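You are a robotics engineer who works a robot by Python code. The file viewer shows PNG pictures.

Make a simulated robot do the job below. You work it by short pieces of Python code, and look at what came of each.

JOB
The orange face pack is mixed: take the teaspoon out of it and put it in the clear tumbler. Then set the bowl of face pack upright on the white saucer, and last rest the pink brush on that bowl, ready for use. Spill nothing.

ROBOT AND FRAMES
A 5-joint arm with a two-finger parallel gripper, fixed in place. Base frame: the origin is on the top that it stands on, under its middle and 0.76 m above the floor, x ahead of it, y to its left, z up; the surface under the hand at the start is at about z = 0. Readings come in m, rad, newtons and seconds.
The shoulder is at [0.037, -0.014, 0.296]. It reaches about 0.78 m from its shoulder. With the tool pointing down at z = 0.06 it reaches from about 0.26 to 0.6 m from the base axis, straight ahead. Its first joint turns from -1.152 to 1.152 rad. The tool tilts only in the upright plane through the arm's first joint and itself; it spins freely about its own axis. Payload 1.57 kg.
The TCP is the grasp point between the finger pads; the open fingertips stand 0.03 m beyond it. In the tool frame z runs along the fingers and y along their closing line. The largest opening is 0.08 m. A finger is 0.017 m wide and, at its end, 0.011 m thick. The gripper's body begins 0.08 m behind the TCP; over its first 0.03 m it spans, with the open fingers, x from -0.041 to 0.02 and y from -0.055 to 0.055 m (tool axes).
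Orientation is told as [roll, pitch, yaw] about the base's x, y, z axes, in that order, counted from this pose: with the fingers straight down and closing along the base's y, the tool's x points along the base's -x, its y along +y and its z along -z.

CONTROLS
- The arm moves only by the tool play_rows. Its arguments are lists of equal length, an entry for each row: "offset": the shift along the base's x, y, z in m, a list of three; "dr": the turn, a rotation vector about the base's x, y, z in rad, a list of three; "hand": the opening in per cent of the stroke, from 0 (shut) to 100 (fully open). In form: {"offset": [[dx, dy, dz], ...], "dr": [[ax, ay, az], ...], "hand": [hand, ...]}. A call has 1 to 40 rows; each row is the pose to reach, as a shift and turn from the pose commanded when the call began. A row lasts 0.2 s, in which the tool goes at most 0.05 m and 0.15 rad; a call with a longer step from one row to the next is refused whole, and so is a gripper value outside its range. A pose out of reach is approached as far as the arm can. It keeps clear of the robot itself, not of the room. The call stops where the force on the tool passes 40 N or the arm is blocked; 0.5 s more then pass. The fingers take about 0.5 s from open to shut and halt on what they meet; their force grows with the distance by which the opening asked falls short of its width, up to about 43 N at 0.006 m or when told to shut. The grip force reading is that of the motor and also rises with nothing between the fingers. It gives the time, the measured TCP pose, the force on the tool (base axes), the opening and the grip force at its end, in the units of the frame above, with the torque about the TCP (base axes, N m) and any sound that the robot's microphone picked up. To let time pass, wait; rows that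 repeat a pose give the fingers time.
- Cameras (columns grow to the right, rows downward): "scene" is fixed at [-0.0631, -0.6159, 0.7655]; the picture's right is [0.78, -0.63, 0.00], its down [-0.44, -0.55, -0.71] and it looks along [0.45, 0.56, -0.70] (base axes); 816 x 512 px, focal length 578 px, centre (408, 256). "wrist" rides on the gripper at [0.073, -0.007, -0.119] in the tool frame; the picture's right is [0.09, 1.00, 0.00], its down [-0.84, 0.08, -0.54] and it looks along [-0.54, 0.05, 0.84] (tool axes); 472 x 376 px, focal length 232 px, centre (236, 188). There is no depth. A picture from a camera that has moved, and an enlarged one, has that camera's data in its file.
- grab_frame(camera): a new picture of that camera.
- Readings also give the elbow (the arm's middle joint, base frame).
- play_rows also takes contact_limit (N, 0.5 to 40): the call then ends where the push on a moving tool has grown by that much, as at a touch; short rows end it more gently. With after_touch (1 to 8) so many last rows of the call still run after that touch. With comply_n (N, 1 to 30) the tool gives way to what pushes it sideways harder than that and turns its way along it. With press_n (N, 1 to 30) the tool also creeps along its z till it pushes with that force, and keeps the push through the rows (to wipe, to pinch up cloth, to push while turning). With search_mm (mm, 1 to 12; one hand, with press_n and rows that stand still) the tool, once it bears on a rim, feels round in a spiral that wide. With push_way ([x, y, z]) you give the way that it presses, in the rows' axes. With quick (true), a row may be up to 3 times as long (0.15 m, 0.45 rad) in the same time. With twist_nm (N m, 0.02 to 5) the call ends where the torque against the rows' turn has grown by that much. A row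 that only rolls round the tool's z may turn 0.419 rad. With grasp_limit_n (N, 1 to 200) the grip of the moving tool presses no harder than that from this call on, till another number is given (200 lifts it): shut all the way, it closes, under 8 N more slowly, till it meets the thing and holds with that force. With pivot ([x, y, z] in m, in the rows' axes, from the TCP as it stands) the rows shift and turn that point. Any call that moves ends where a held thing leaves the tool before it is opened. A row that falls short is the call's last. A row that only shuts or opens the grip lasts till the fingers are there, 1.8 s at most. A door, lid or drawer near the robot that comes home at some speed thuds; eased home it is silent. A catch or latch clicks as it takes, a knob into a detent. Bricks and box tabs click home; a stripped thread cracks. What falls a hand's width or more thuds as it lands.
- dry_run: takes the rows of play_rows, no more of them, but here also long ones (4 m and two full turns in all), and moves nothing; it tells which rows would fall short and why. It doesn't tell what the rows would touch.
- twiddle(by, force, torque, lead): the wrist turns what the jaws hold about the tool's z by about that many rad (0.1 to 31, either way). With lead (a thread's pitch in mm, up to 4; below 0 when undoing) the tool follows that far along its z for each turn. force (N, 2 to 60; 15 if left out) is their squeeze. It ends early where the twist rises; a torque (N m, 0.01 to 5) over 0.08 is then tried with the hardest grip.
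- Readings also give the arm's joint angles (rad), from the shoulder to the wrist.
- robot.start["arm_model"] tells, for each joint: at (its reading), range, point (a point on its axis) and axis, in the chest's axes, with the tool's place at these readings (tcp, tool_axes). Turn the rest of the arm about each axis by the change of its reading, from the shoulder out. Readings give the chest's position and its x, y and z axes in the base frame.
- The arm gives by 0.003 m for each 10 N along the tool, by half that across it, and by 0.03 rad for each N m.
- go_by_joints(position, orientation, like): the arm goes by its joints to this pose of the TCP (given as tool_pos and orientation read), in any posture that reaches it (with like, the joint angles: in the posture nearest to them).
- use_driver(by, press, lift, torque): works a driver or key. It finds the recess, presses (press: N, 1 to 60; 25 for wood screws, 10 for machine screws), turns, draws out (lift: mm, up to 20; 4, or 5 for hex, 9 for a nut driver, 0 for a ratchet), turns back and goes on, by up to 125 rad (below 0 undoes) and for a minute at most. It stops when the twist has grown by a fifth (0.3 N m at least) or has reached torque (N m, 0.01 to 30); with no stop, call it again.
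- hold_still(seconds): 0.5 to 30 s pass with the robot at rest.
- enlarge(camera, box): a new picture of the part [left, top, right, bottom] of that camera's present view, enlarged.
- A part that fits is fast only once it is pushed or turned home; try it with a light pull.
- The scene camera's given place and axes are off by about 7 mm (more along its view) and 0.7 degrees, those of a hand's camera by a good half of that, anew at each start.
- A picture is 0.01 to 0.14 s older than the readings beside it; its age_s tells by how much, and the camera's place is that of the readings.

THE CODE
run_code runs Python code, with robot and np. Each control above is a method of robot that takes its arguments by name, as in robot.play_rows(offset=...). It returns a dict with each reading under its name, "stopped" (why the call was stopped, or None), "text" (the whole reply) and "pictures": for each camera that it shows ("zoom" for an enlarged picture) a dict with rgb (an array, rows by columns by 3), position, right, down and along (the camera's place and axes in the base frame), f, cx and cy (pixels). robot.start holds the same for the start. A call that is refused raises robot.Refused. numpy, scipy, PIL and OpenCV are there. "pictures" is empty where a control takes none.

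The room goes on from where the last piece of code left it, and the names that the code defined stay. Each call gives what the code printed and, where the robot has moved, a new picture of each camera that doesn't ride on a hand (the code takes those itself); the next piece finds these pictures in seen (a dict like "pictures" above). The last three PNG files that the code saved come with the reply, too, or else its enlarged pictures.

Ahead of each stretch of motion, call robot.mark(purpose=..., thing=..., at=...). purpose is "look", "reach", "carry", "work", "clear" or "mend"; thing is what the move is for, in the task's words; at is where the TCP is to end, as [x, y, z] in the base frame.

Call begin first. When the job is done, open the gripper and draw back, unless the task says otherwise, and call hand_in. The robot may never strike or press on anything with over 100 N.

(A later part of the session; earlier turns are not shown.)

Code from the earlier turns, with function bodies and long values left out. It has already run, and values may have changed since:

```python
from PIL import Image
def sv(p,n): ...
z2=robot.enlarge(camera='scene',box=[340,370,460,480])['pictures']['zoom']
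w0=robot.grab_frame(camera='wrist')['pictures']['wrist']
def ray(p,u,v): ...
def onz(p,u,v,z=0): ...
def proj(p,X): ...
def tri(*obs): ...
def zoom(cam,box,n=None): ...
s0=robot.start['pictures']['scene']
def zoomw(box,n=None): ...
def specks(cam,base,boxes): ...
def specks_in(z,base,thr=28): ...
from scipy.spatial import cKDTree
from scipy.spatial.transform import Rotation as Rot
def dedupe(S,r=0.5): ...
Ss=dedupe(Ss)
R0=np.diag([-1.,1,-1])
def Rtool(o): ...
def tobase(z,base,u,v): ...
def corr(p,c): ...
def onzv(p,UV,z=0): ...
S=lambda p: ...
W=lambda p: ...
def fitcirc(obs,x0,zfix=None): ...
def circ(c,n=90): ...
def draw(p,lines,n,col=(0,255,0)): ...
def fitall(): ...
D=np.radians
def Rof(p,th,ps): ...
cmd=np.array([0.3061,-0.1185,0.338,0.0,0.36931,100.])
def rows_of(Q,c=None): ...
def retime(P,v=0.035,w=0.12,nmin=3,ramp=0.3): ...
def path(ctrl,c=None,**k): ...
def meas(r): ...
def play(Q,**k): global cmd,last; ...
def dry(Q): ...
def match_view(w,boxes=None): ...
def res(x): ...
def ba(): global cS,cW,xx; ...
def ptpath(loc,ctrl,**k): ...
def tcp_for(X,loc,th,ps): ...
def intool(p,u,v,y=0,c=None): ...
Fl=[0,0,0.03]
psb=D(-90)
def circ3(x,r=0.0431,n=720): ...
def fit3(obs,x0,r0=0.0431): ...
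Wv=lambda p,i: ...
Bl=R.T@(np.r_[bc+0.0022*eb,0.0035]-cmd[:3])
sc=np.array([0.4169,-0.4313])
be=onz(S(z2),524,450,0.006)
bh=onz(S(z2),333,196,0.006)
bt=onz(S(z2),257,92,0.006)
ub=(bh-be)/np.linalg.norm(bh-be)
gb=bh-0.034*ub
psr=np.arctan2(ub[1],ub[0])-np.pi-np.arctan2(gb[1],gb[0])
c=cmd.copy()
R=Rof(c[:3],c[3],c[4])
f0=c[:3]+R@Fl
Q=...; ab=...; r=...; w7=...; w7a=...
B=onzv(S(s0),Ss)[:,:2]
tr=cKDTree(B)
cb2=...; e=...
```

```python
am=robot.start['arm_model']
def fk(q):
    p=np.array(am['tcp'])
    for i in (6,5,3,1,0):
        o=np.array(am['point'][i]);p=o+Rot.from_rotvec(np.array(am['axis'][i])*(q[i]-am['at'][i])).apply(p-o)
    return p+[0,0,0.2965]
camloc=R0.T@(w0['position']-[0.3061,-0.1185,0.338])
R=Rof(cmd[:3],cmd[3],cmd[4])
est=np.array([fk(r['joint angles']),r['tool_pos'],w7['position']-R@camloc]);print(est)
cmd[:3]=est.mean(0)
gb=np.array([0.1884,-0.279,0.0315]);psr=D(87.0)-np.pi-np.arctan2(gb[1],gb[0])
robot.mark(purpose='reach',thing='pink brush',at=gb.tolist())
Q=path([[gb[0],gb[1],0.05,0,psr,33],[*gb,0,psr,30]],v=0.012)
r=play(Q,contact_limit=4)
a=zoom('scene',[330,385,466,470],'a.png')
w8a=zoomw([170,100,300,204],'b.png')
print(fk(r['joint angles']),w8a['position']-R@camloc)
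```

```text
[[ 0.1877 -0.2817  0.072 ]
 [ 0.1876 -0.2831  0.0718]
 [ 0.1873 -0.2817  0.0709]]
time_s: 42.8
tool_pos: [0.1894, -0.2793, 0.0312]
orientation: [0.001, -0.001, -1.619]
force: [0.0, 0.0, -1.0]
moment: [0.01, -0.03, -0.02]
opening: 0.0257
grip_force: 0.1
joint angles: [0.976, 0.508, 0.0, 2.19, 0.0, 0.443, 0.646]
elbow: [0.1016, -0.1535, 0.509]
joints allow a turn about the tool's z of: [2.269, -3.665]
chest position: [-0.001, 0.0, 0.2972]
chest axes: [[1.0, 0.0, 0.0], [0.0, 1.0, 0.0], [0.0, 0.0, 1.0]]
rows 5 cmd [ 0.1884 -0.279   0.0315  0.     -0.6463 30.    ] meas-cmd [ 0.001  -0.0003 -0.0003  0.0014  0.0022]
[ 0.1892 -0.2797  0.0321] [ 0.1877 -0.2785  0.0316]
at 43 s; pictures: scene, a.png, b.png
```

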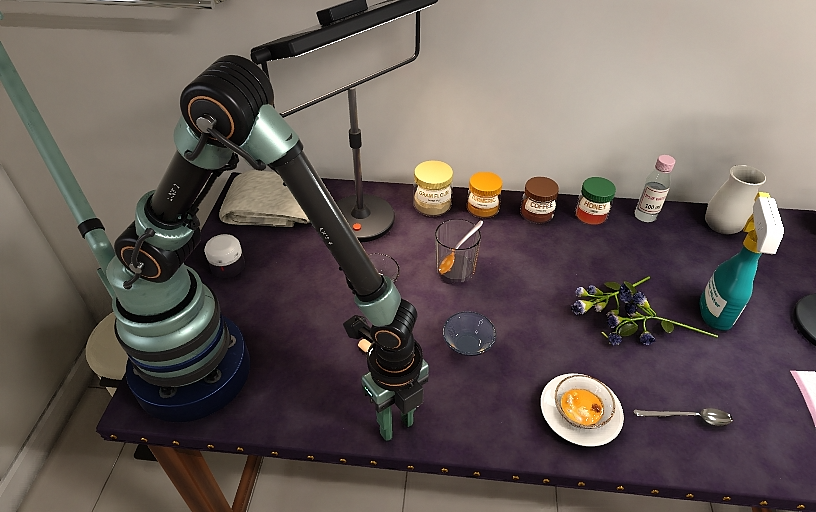

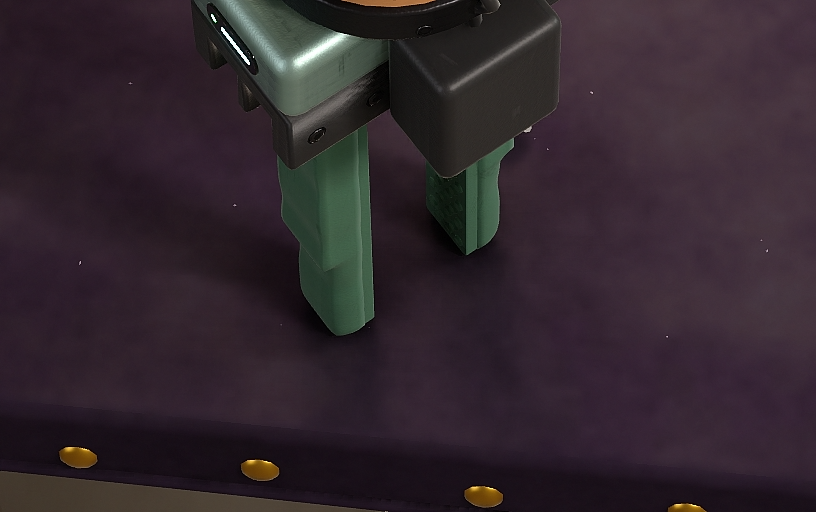

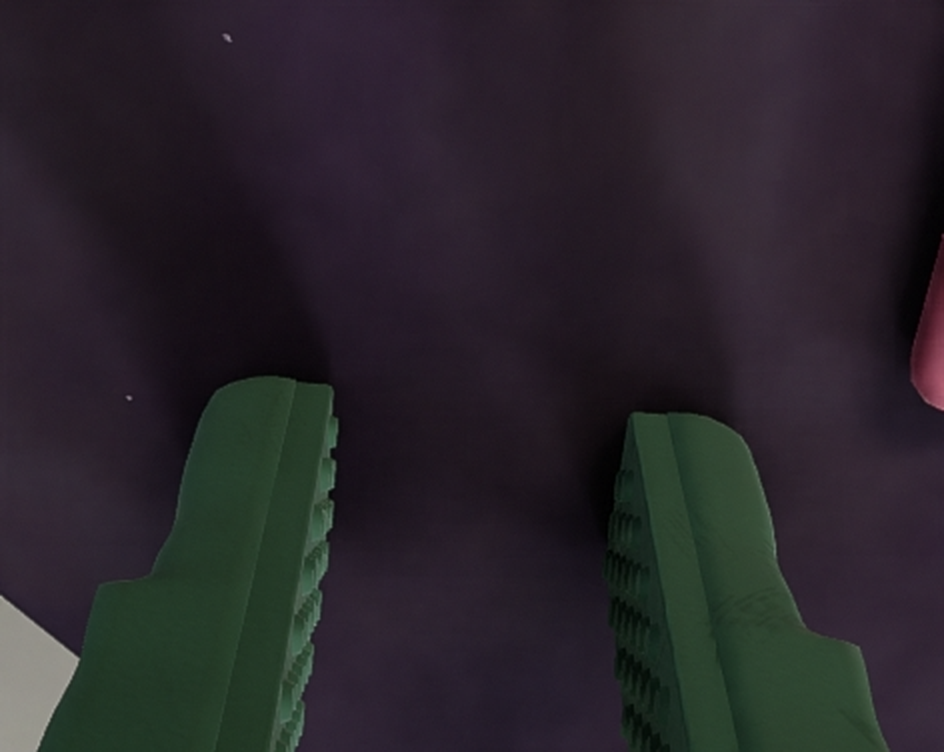

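```python
w8=robot.grab_frame(camera='wrist')['pictures']['wrist']
Image.fromarray(w8['rgb']).resize((944,752),Image.LANCZOS).save('c.png')
a=zoom('scene',[300,320,500,445],'a.png')
w8a=zoomw([220,0,440,175],'b.png')
```

```text
at 43 s; pictures: c.png, a.png, b.png
```

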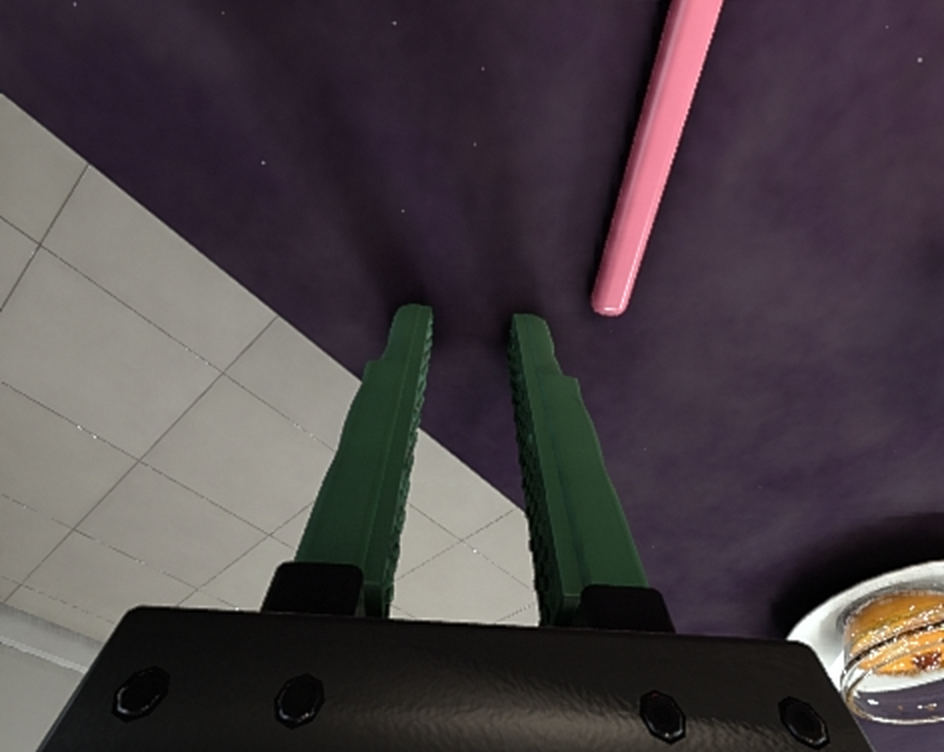

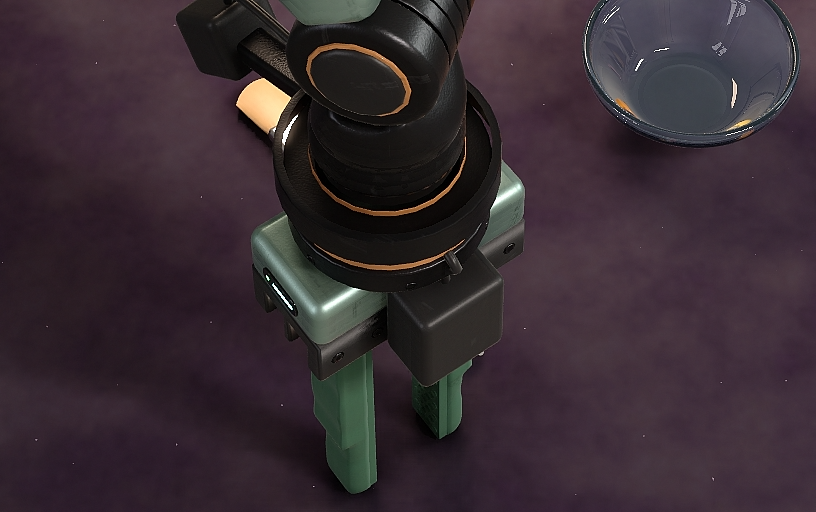

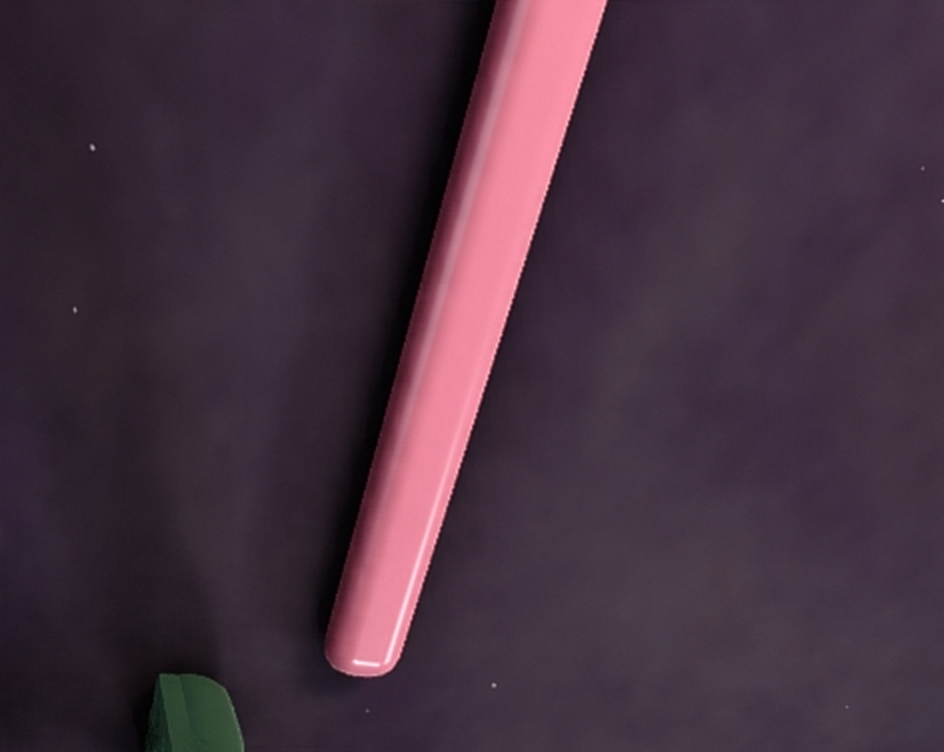

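```python
p1=onz(W(w8a),364,655,0.0045);p2=onz(W(w8a),551,2,0.0045);pe=onz(W(w8a),360,676,0.0055)
ub=(p2-p1)/np.linalg.norm(p2-p1);hd=np.arctan2(ub[1],ub[0])
print(p1,p2,pe,np.degrees(hd),onz(S(a),236,104,0.0047),onz(S(a),262,78,0.0047),pe+0.15*ub)
gb=p1+ub*(0.073+(pe-p1)@ub);psr=hd-np.pi-np.arctan2(gb[1],gb[0]);print(gb,np.hypot(*gb[:2]),np.degrees(psr))
c=cmd.copy()
Q=path([[c[0],c[1],0.068,0,c[4],33],[gb[0],gb[1],0.072,0,psr,38],[gb[0],gb[1],0.055,0,psr,38]],v=0.02)
print(Q)
dry(np.vstack([Q,[[gb[0],gb[1],0.0315,0,psr,36]]]))
```

```text
[ 0.2344 -0.2658  0.0045] [ 0.2387 -0.189   0.0045] [ 0.2341 -0.2688  0.0055] 86.74914850247144 [ 0.2308 -0.1236  0.0047] [ 0.2465 -0.1197  0.0047] [ 0.2426 -0.119   0.0055]
[ 0.2383 -0.1959  0.0045] 0.30851344045437495 -53.83607502736525
[[ 0.1884 -0.279   0.0336  0.     -0.6464 30.1765]
 [ 0.1895 -0.2773  0.045   0.     -0.6525 31.21  ]
 [ 0.1952 -0.2677  0.0602  0.     -0.6862 32.9948]
 [ 0.2046 -0.2521  0.0679  0.     -0.7412 34.5031]
 [ 0.2147 -0.2352  0.0701  0.     -0.8009 35.6349]
 [ 0.225  -0.2182  0.0697  0.     -0.8609 36.659 ]
 [ 0.2345 -0.2023  0.0654  0.     -0.917  37.6142]
 [ 0.2382 -0.196   0.0571  0.     -0.939  37.9901]
 [ 0.2383 -0.1959  0.055   0.     -0.9396 38.    ]]
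every row is in reach
at 43 s; pictures: scene
```

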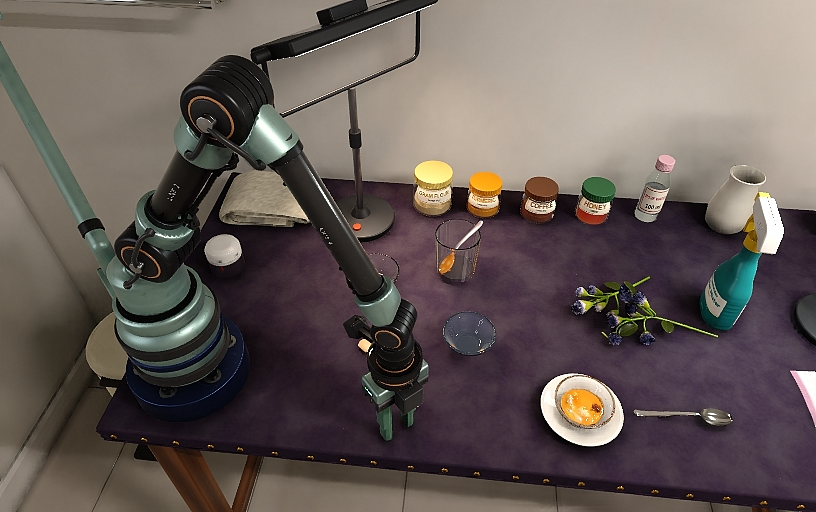

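```python
robot.mark(purpose='mend',thing='pink brush',at=[gb[0],gb[1],0.0315])
r=play(Q)
w9a=zoomw([110,0,360,199],'b.png')
a=zoom('scene',[310,315,470,415],'a.png')
```

```text
time_s: 45.1
tool_pos: [0.2386, -0.1958, 0.0556]
orientation: [0.003, -0.001, -1.628]
force: [0.5, 0.8, 1.0]
moment: [-0.03, 0.04, -0.02]
opening: 0.0283
grip_force: 0.0
joint angles: [0.688, 0.356, 0.0, 2.323, 0.0, 0.461, 0.942]
elbow: [0.1154, -0.0986, 0.5302]
joints allow a turn about the tool's z of: [1.92, -3.84]
chest position: [-0.001, 0.0, 0.2972]
chest axes: [[1.0, 0.0, 0.0], [0.0, 1.0, 0.0], [0.0, 0.0, 1.0]]
rows 9 cmd [ 0.2383 -0.1959  0.055   0.     -0.9396 38.    ] meas-cmd [ 0.0003  0.0001  0.0006  0.003  -0.0012]
at 45 s; pictures: scene, b.png, a.png
```

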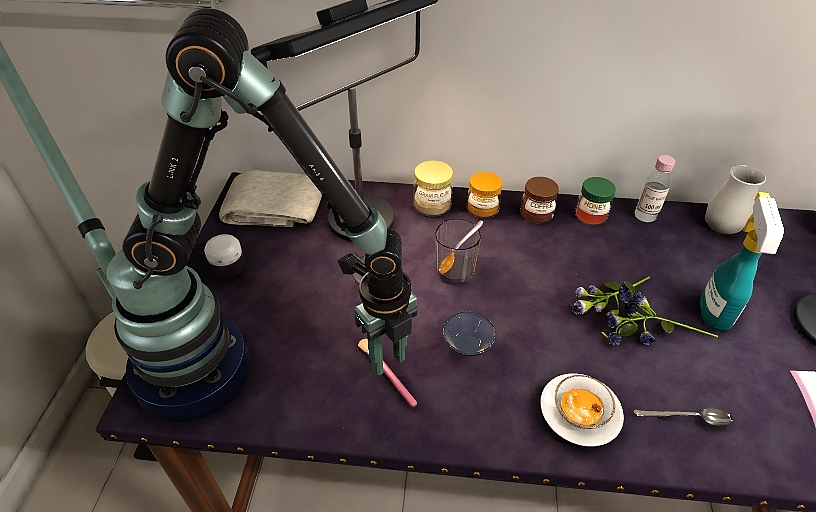

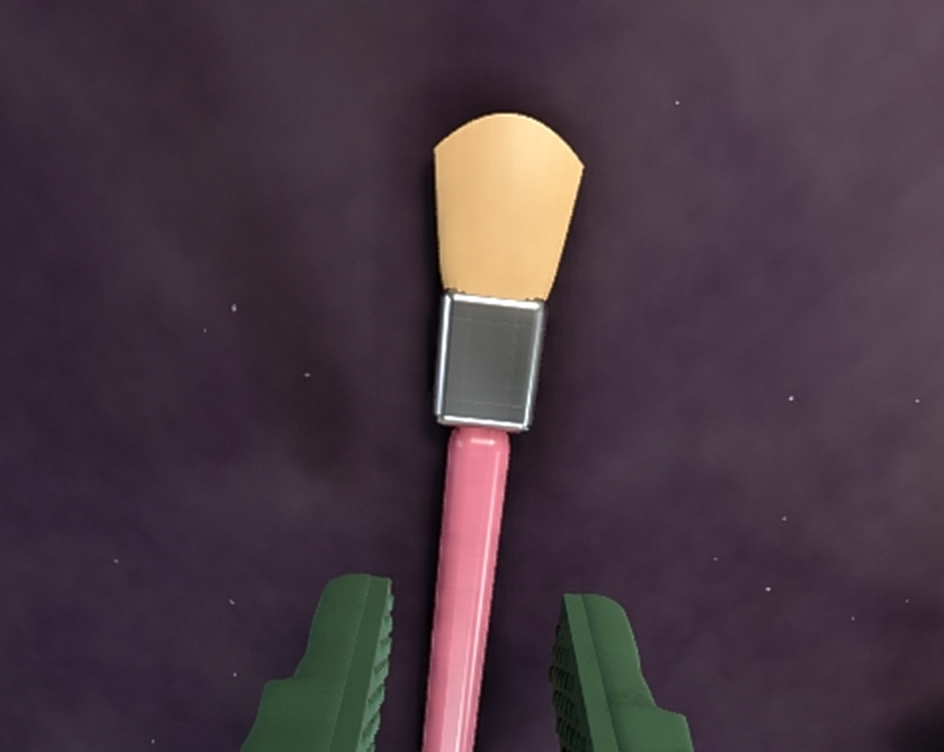

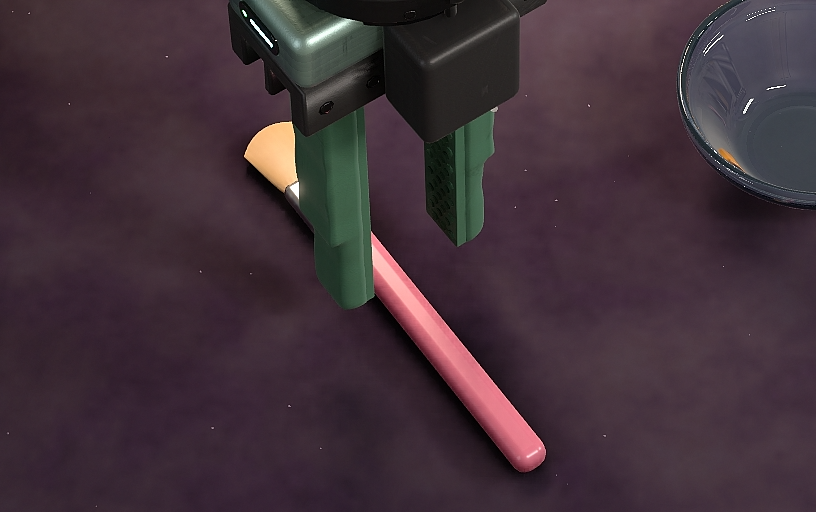

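```python
p1=onz(W(w9a),448,745,0.0045);p2=onz(W(w9a),479,450,0.0045);pf=onz(W(w9a),490,360,0.007)
ub=(p2-p1)/np.linalg.norm(p2-p1);hd=np.arctan2(ub[1],ub[0])
gb=p2+ub*((pf-p2)@ub-0.0415);gb[2]=0.0313;psr=hd-np.pi-np.arctan2(gb[1],gb[0]);print(gb,np.degrees(hd))
robot.mark(purpose='reach',thing='pink brush',at=gb.tolist())
Q=path([[*gb,0,psr,30]],v=0.010)
Q=np.vstack([Q,[[*Q[-1,:5],0]]])
r=play(Q,grasp_limit_n=16)
w10=zoomw([110,0,360,199],'b.png')
a=zoom('scene',[310,315,470,415],'a.png')
```

```text
[ 0.2389 -0.196   0.0313] 86.23632192191667
time_s: 47.5
tool_pos: [0.24, -0.1965, 0.03]
orientation: [-0.002, 0.001, -1.638]
force: [0.4, 0.1, -0.5]
moment: [-0.02, 0.01, 0.02]
opening: 0.0099
grip_force: 19.3
joint angles: [0.686, 0.456, 0.0, 2.304, 0.0, 0.384, 0.951]
elbow: [0.135, -0.1122, 0.5171]
joints allow a turn about the tool's z of: [1.92, -3.84]
chest position: [-0.001, 0.0, 0.2972]
chest axes: [[1.0, 0.0, 0.0], [0.0, 1.0, 0.0], [0.0, 0.0, 1.0]]
rows 5 cmd [ 0.2389 -0.196   0.0313  0.     -0.9494  0.    ] meas-cmd [ 0.0011 -0.0005 -0.0013 -0.0022 -0.0025]
at 48 s; pictures: scene, b.png, a.png
```

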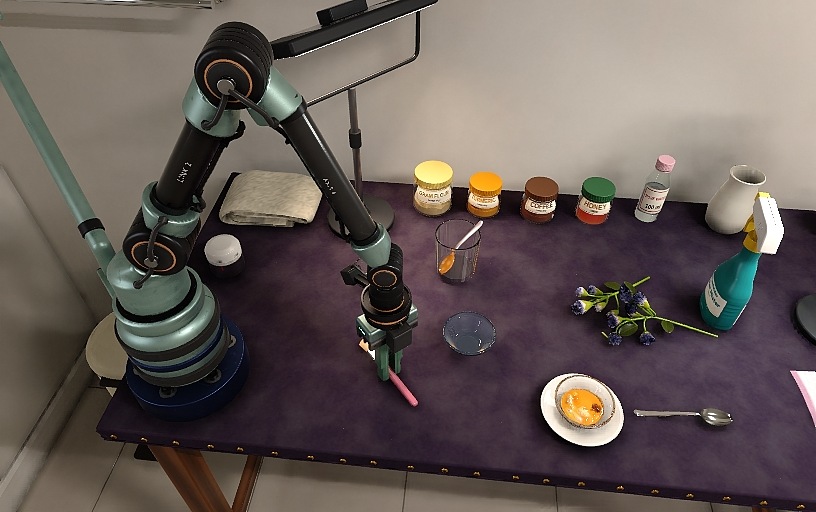

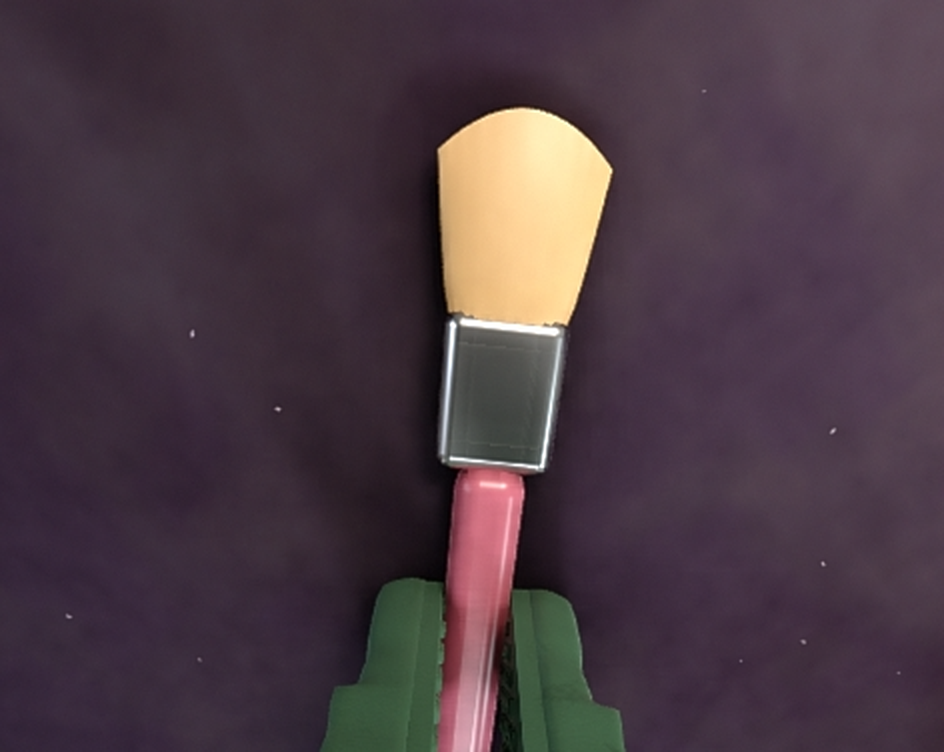

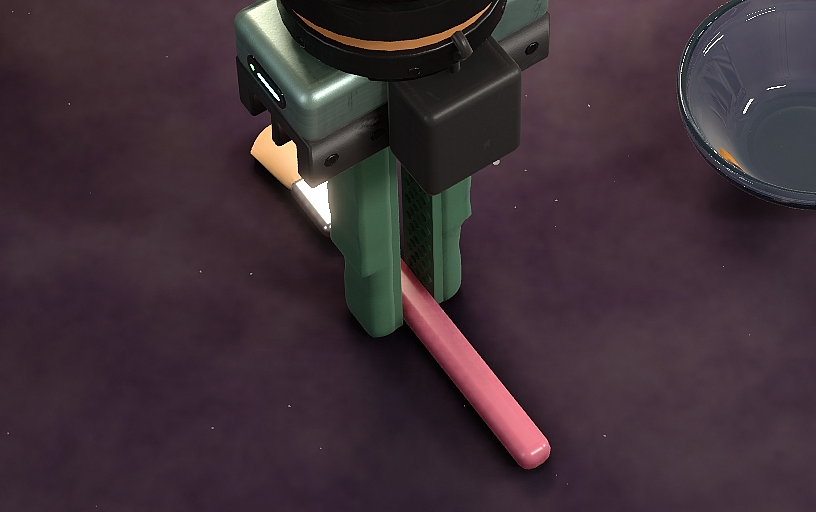

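```python
c=cmd.copy();b2=cb2[:2]
Q=path([[c[0],c[1],0.11,0,c[4],0],[*(b2*0.99),0.115,0,c[4],0],[*b2,0.081,0,c[4],0]],v=0.026)
print(Q[::2]);dry(Q)
robot.mark(purpose='carry',thing='pink brush',at=[*b2,0.070])
r=play(Q)
w11=zoomw([110,0,360,199],'b.png')
a=zoom('scene',[510,350,670,450],'a.png')
```

```text
[[ 0.2389 -0.196   0.032   0.     -0.9494  0.    ]
 [ 0.2399 -0.1973  0.0468  0.     -0.9494  0.    ]
 [ 0.2522 -0.2136  0.0812  0.     -0.9494  0.    ]
 [ 0.28   -0.2506  0.1035  0.     -0.9494  0.    ]
 [ 0.3109 -0.2916  0.1114  0.     -0.9494  0.    ]
 [ 0.3422 -0.3331  0.1126  0.     -0.9494  0.    ]
 [ 0.3734 -0.3745  0.1103  0.     -0.9494  0.    ]
 [ 0.4024 -0.4126  0.1013  0.     -0.9494  0.    ]
 [ 0.4161 -0.4302  0.0856  0.     -0.9494  0.    ]
 [ 0.4171 -0.4314  0.081   0.     -0.9494  0.    ]]
every row is in reach
time_s: 51.5
tool_pos: [0.4188, -0.4315, 0.0803]
orientation: [-0.002, 0.001, -1.746]
force: [-0.1, -0.4, -0.2]
moment: [0.01, -0.01, -0.02]
opening: 0.0099
grip_force: 19.6
joint angles: [0.801, 1.415, 0.0, 0.291, 0.0, 1.436, 0.944]
elbow: [0.2072, -0.2156, 0.3106]
joints allow a turn about the tool's z of: [1.92, -3.84]
chest position: [-0.001, 0.0, 0.2972]
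chest axes: [[1.0, 0.0, 0.0], [0.0, 1.0, 0.0], [0.0, 0.0, 1.0]]
rows 19 cmd [ 0.4171 -0.4314  0.081   0.     -0.9494  0.    ] meas-cmd [ 0.0017 -0.0001 -0.0007 -0.0022  0.0038]
at 52 s; pictures: scene, b.png, a.png
```

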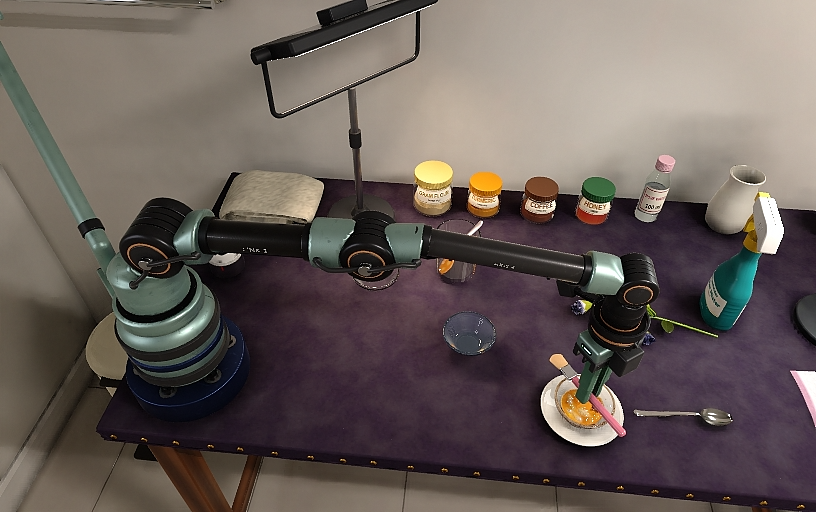

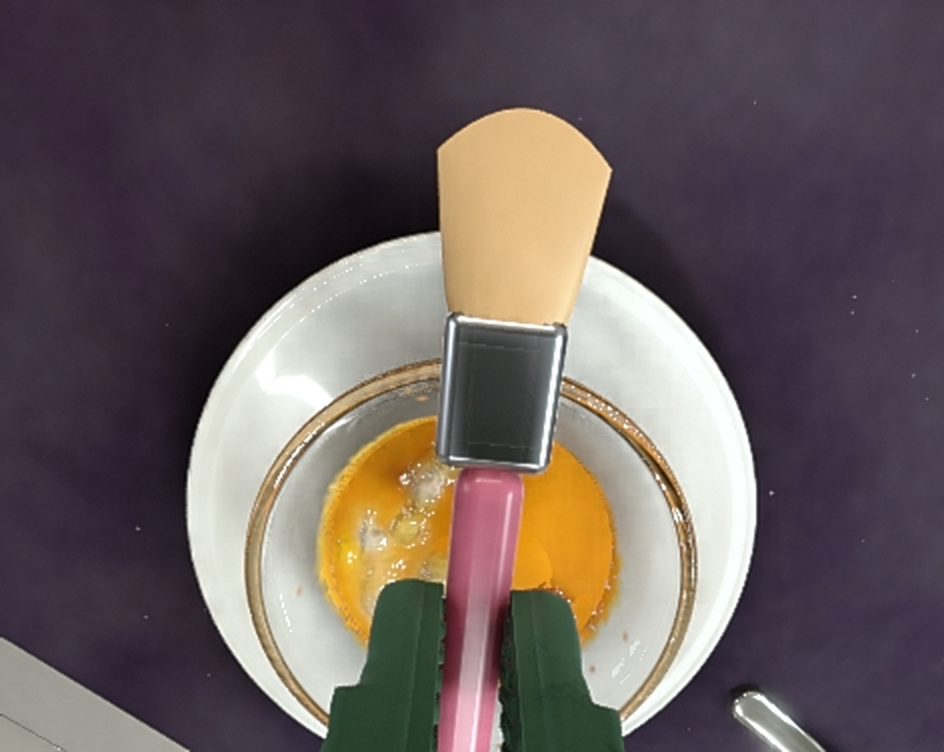

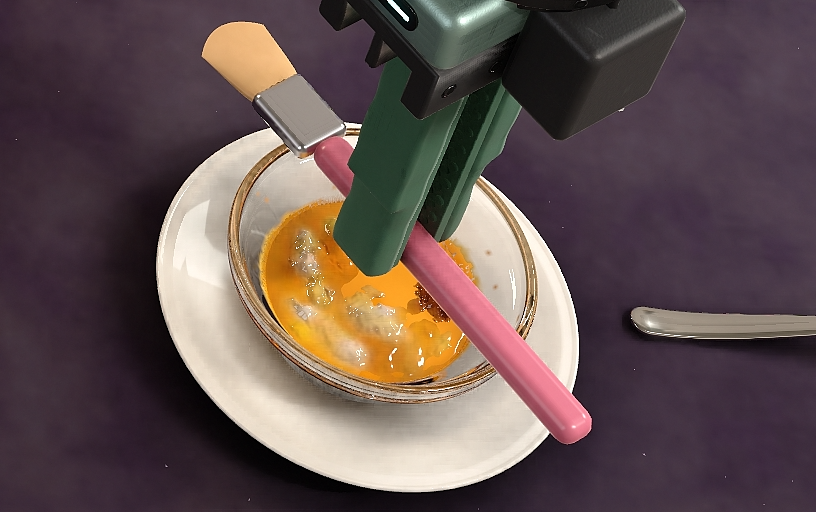

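```python
cw,e=fitcirc([(W(w11),[(245,570),(262,487),(320,407),(420,361),(580,380),(660,446),(700,560),(680,655),(630,723),(300,700),(260,640)])],[*sc,0.037,0.043],zfix=0.0375)
R=Rof(cmd[:3],cmd[3],cmd[4]);tw=w11['position']-R@camloc
dxy=cw[:2]-tw[:2];print(cw,e,tw,dxy)
dxy=np.clip(dxy,-0.002,0.002)*0.7
c=cmd.copy()
Q=np.array([[c[0]+dxy[0],c[1]+dxy[1],z,0,c[4],0] for z in (0.078,0.075,0.073,0.0718,0.071,0.0703,0.0696,0.069,0.0684)])
r=play(Q,contact_limit=1.8)
w12=zoomw([110,0,360,199],'b.png')
a=zoom('scene',[510,350,670,450],'a.png')
```

```text
[ 0.419  -0.4313  0.037   0.0436] 0.00028270292825556136 [ 0.4174 -0.4305  0.0813] [ 0.0016 -0.0008]
time_s: 53.9
tool_pos: [0.4189, -0.433, 0.0696]
orientation: [0.0, -0.001, -1.746]
force: [-0.6, -0.1, 0.1]
moment: [-0.01, 0.04, -0.04]
opening: 0.0099
grip_force: 19.7
joint angles: [0.801, 1.482, 0.0, 0.204, 0.0, 1.456, 0.944]
elbow: [0.206, -0.2149, 0.2932]
joints allow a turn about the tool's z of: [1.92, -3.84]
chest position: [-0.001, 0.0, 0.2972]
chest axes: [[1.0, 0.0, 0.0], [0.0, 1.0, 0.0], [0.0, 0.0, 1.0]]
stopped in row 9: the force on the tool changed by as much as was asked; the commanded pose now lies on the row's line, as far along as the tool got
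rows 9 cmd [ 0.4189 -0.433   0.0696  0.0006 -0.9441  0.    ] meas-cmd [0. 0. 0. 0. 0.]
at 54 s; pictures: scene, b.png, a.png
```

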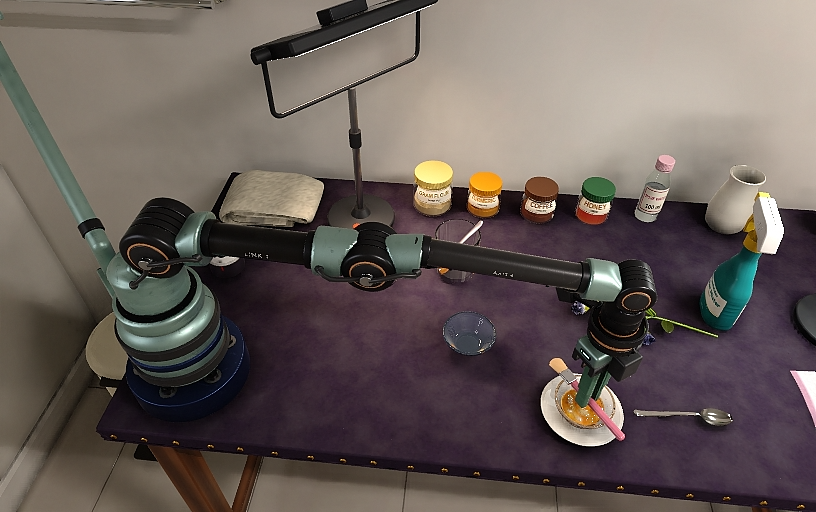

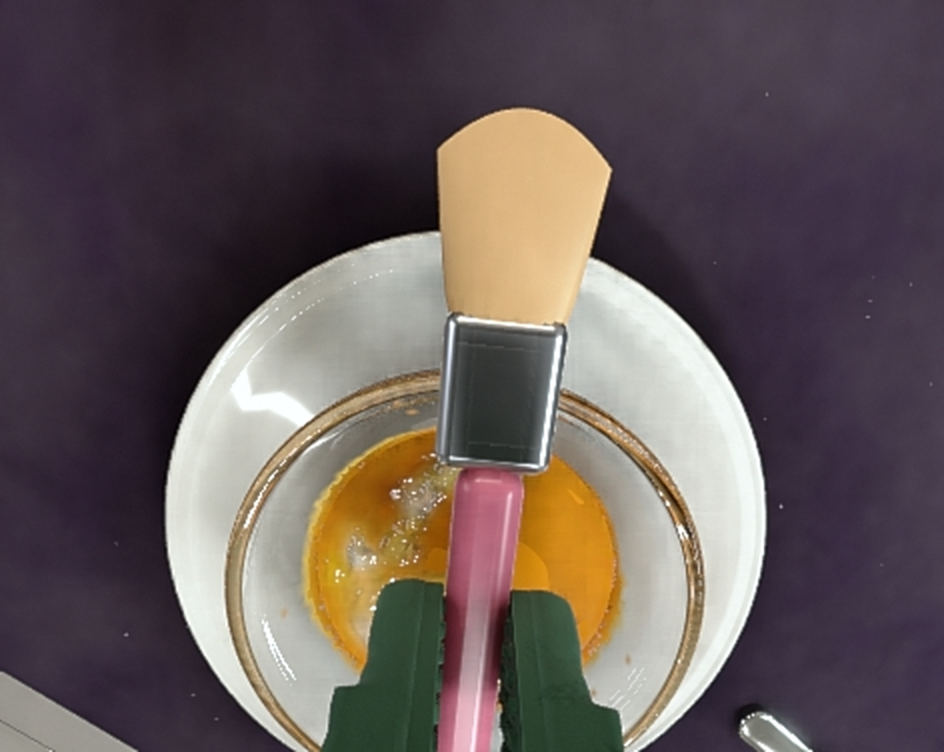

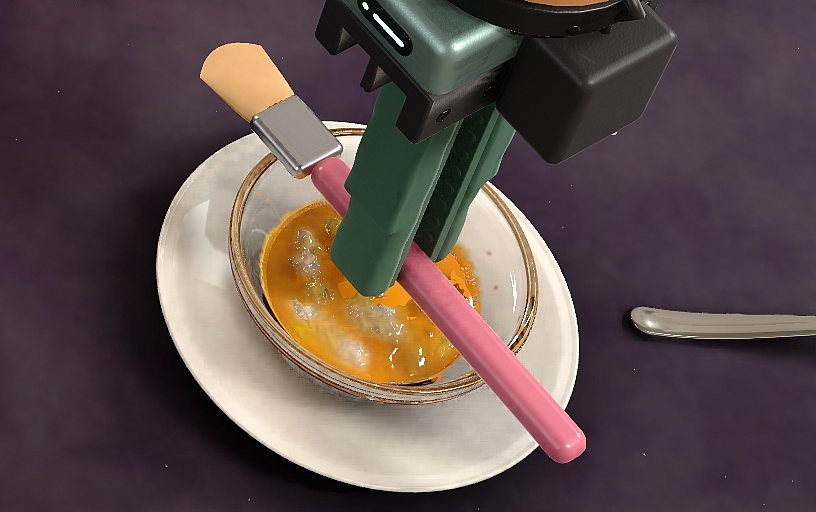

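```python
c=cmd.copy();e2=c[:2]/np.linalg.norm(c[:2])
endp=[*(c[:2]-0.09*e2),0.19]
Q=path([[*(c[:2]-0.002*e2),0.10,0,c[4],30],[*(c[:2]-0.02*e2),0.135,0,c[4],50],[*endp,0,c[4],100]],c=np.r_[c[:5],30],v=0.022)
Q=np.vstack([[[*c[:5],30]],Q]);print(Q);dry(Q)
robot.mark(purpose='clear',thing='pink brush',at=[float(v) for v in endp])
r=play(Q)
a=zoom('scene',[510,350,670,450],'a.png')
b=zoom('scene',[340,190,660,390],'b.png')
w13=zoomw([200,90,400,250],'c.png')
```

```text
[[  0.4189  -0.433    0.0696   0.0006  -0.9441  30.    ]
 [  0.4188  -0.4329   0.0711   0.0006  -0.9441  30.0062]
 [  0.4183  -0.4323   0.0799   0.0004  -0.9441  30.3103]
 [  0.4163  -0.4303   0.097    0.0001  -0.9441  32.5476]
 [  0.4117  -0.4256   0.1162   0.      -0.9441  39.2976]
 [  0.4031  -0.4166   0.1323   0.      -0.9441  50.3187]
 [  0.3928  -0.406    0.1464   0.      -0.9441  61.708 ]
 [  0.3821  -0.395    0.1599   0.      -0.9441  73.1446]
 [  0.3712  -0.3837   0.1729   0.      -0.9441  84.5712]
 [  0.3619  -0.3741   0.1837   0.      -0.9441  94.2705]
 [  0.3571  -0.3691   0.1891   0.      -0.9441  99.1861]
 [  0.3563  -0.3683   0.19     0.      -0.9441 100.    ]]
every row is in reach
time_s: 56.9
tool_pos: [0.356, -0.3674, 0.1896]
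orientation: [0.003, -0.002, -1.752]
force: [0.0, 0.0, -0.2]
moment: [-0.02, -0.01, 0.02]
opening: 0.079
grip_force: 0.0
joint angles: [0.801, 0.67, 0.0, 1.241, 0.0, 1.229, 0.951]
elbow: [0.1506, -0.1574, 0.484]
joints allow a turn about the tool's z of: [1.92, -3.84]
chest position: [-0.001, 0.0, 0.2972]
chest axes: [[1.0, 0.0, 0.0], [0.0, 1.0, 0.0], [0.0, 0.0, 1.0]]
rows 12 cmd [  0.3563  -0.3683   0.19     0.      -0.9441 100.    ] meas-cmd [-0.0003  0.0009 -0.0004  0.0036 -0.0068]
at 57 s; pictures: scene, a.png, b.png, c.png
```

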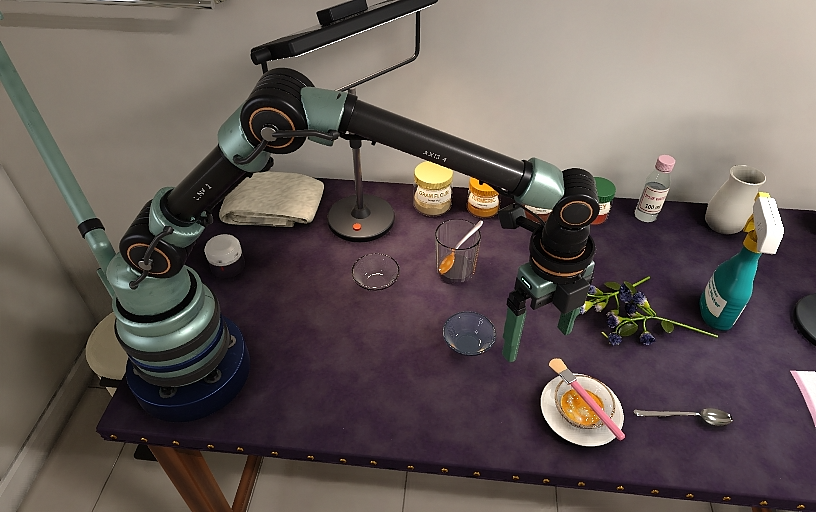

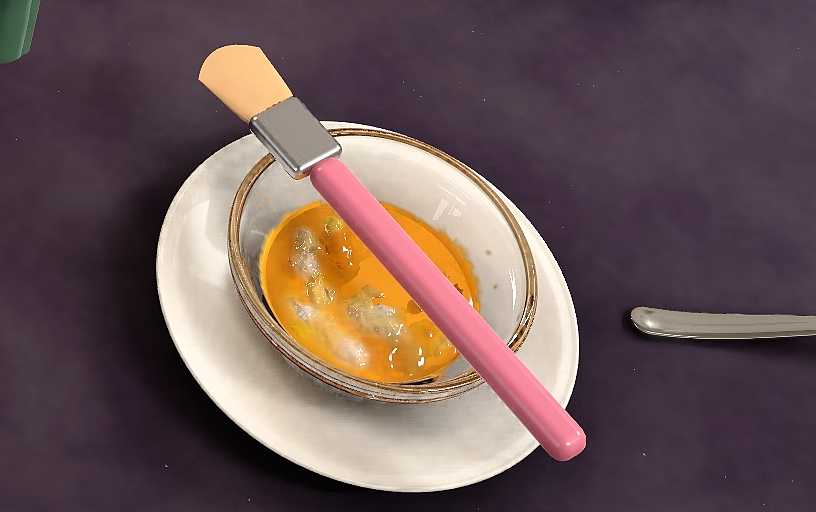

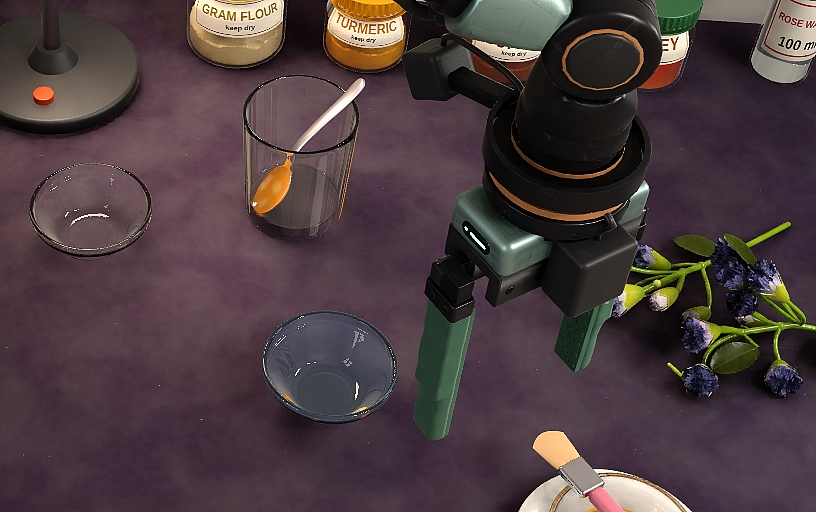

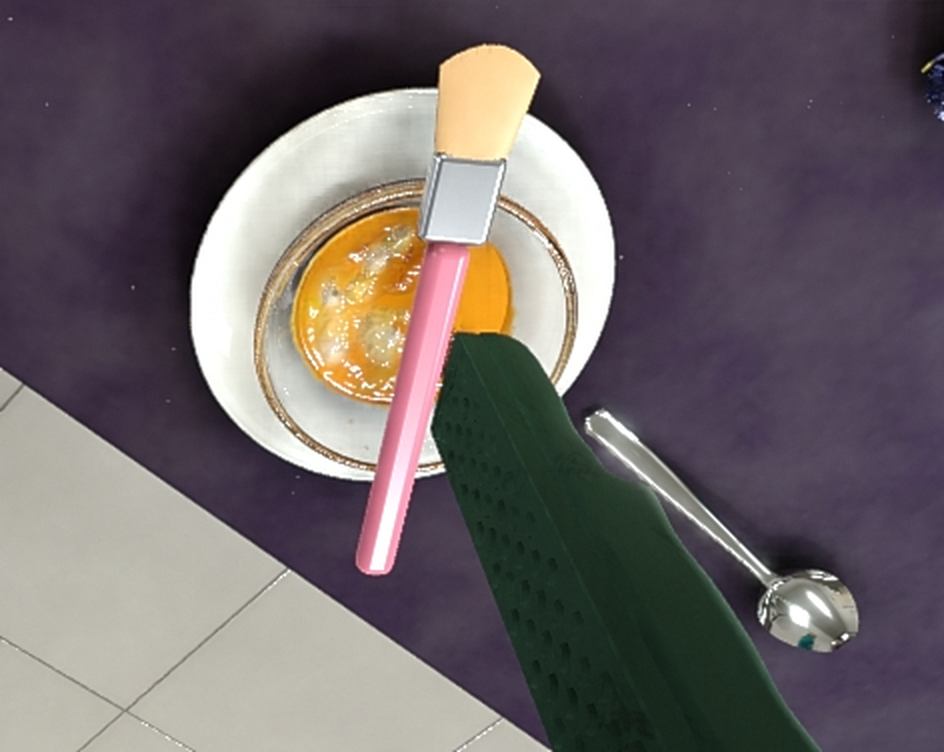

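```python
w14=robot.grab_frame(camera='wrist')['pictures']['wrist']
Image.fromarray(w14['rgb']).resize((944,752),Image.LANCZOS).save('c.png')
a=zoom('scene',[510,350,670,450],'a.png')
```

```text
at 57 s; pictures: c.png, a.png
```

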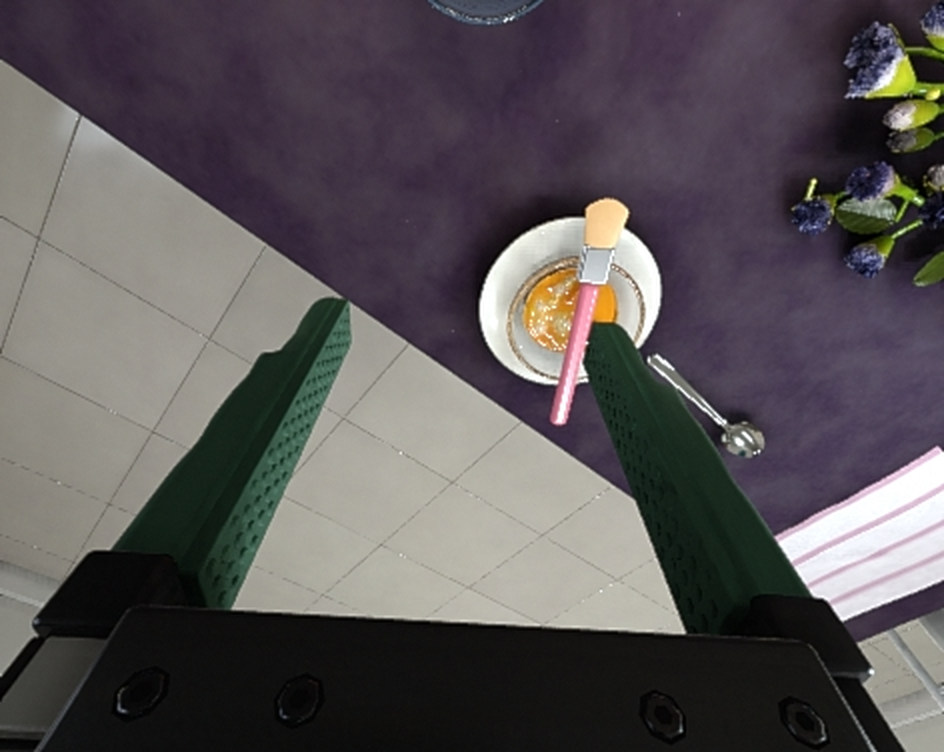

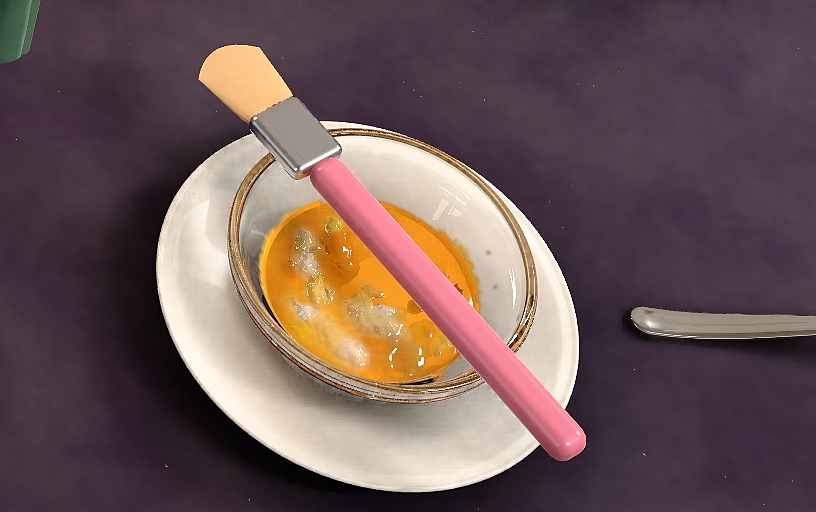

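Request:
hand_in()

```text
Handed in.
```

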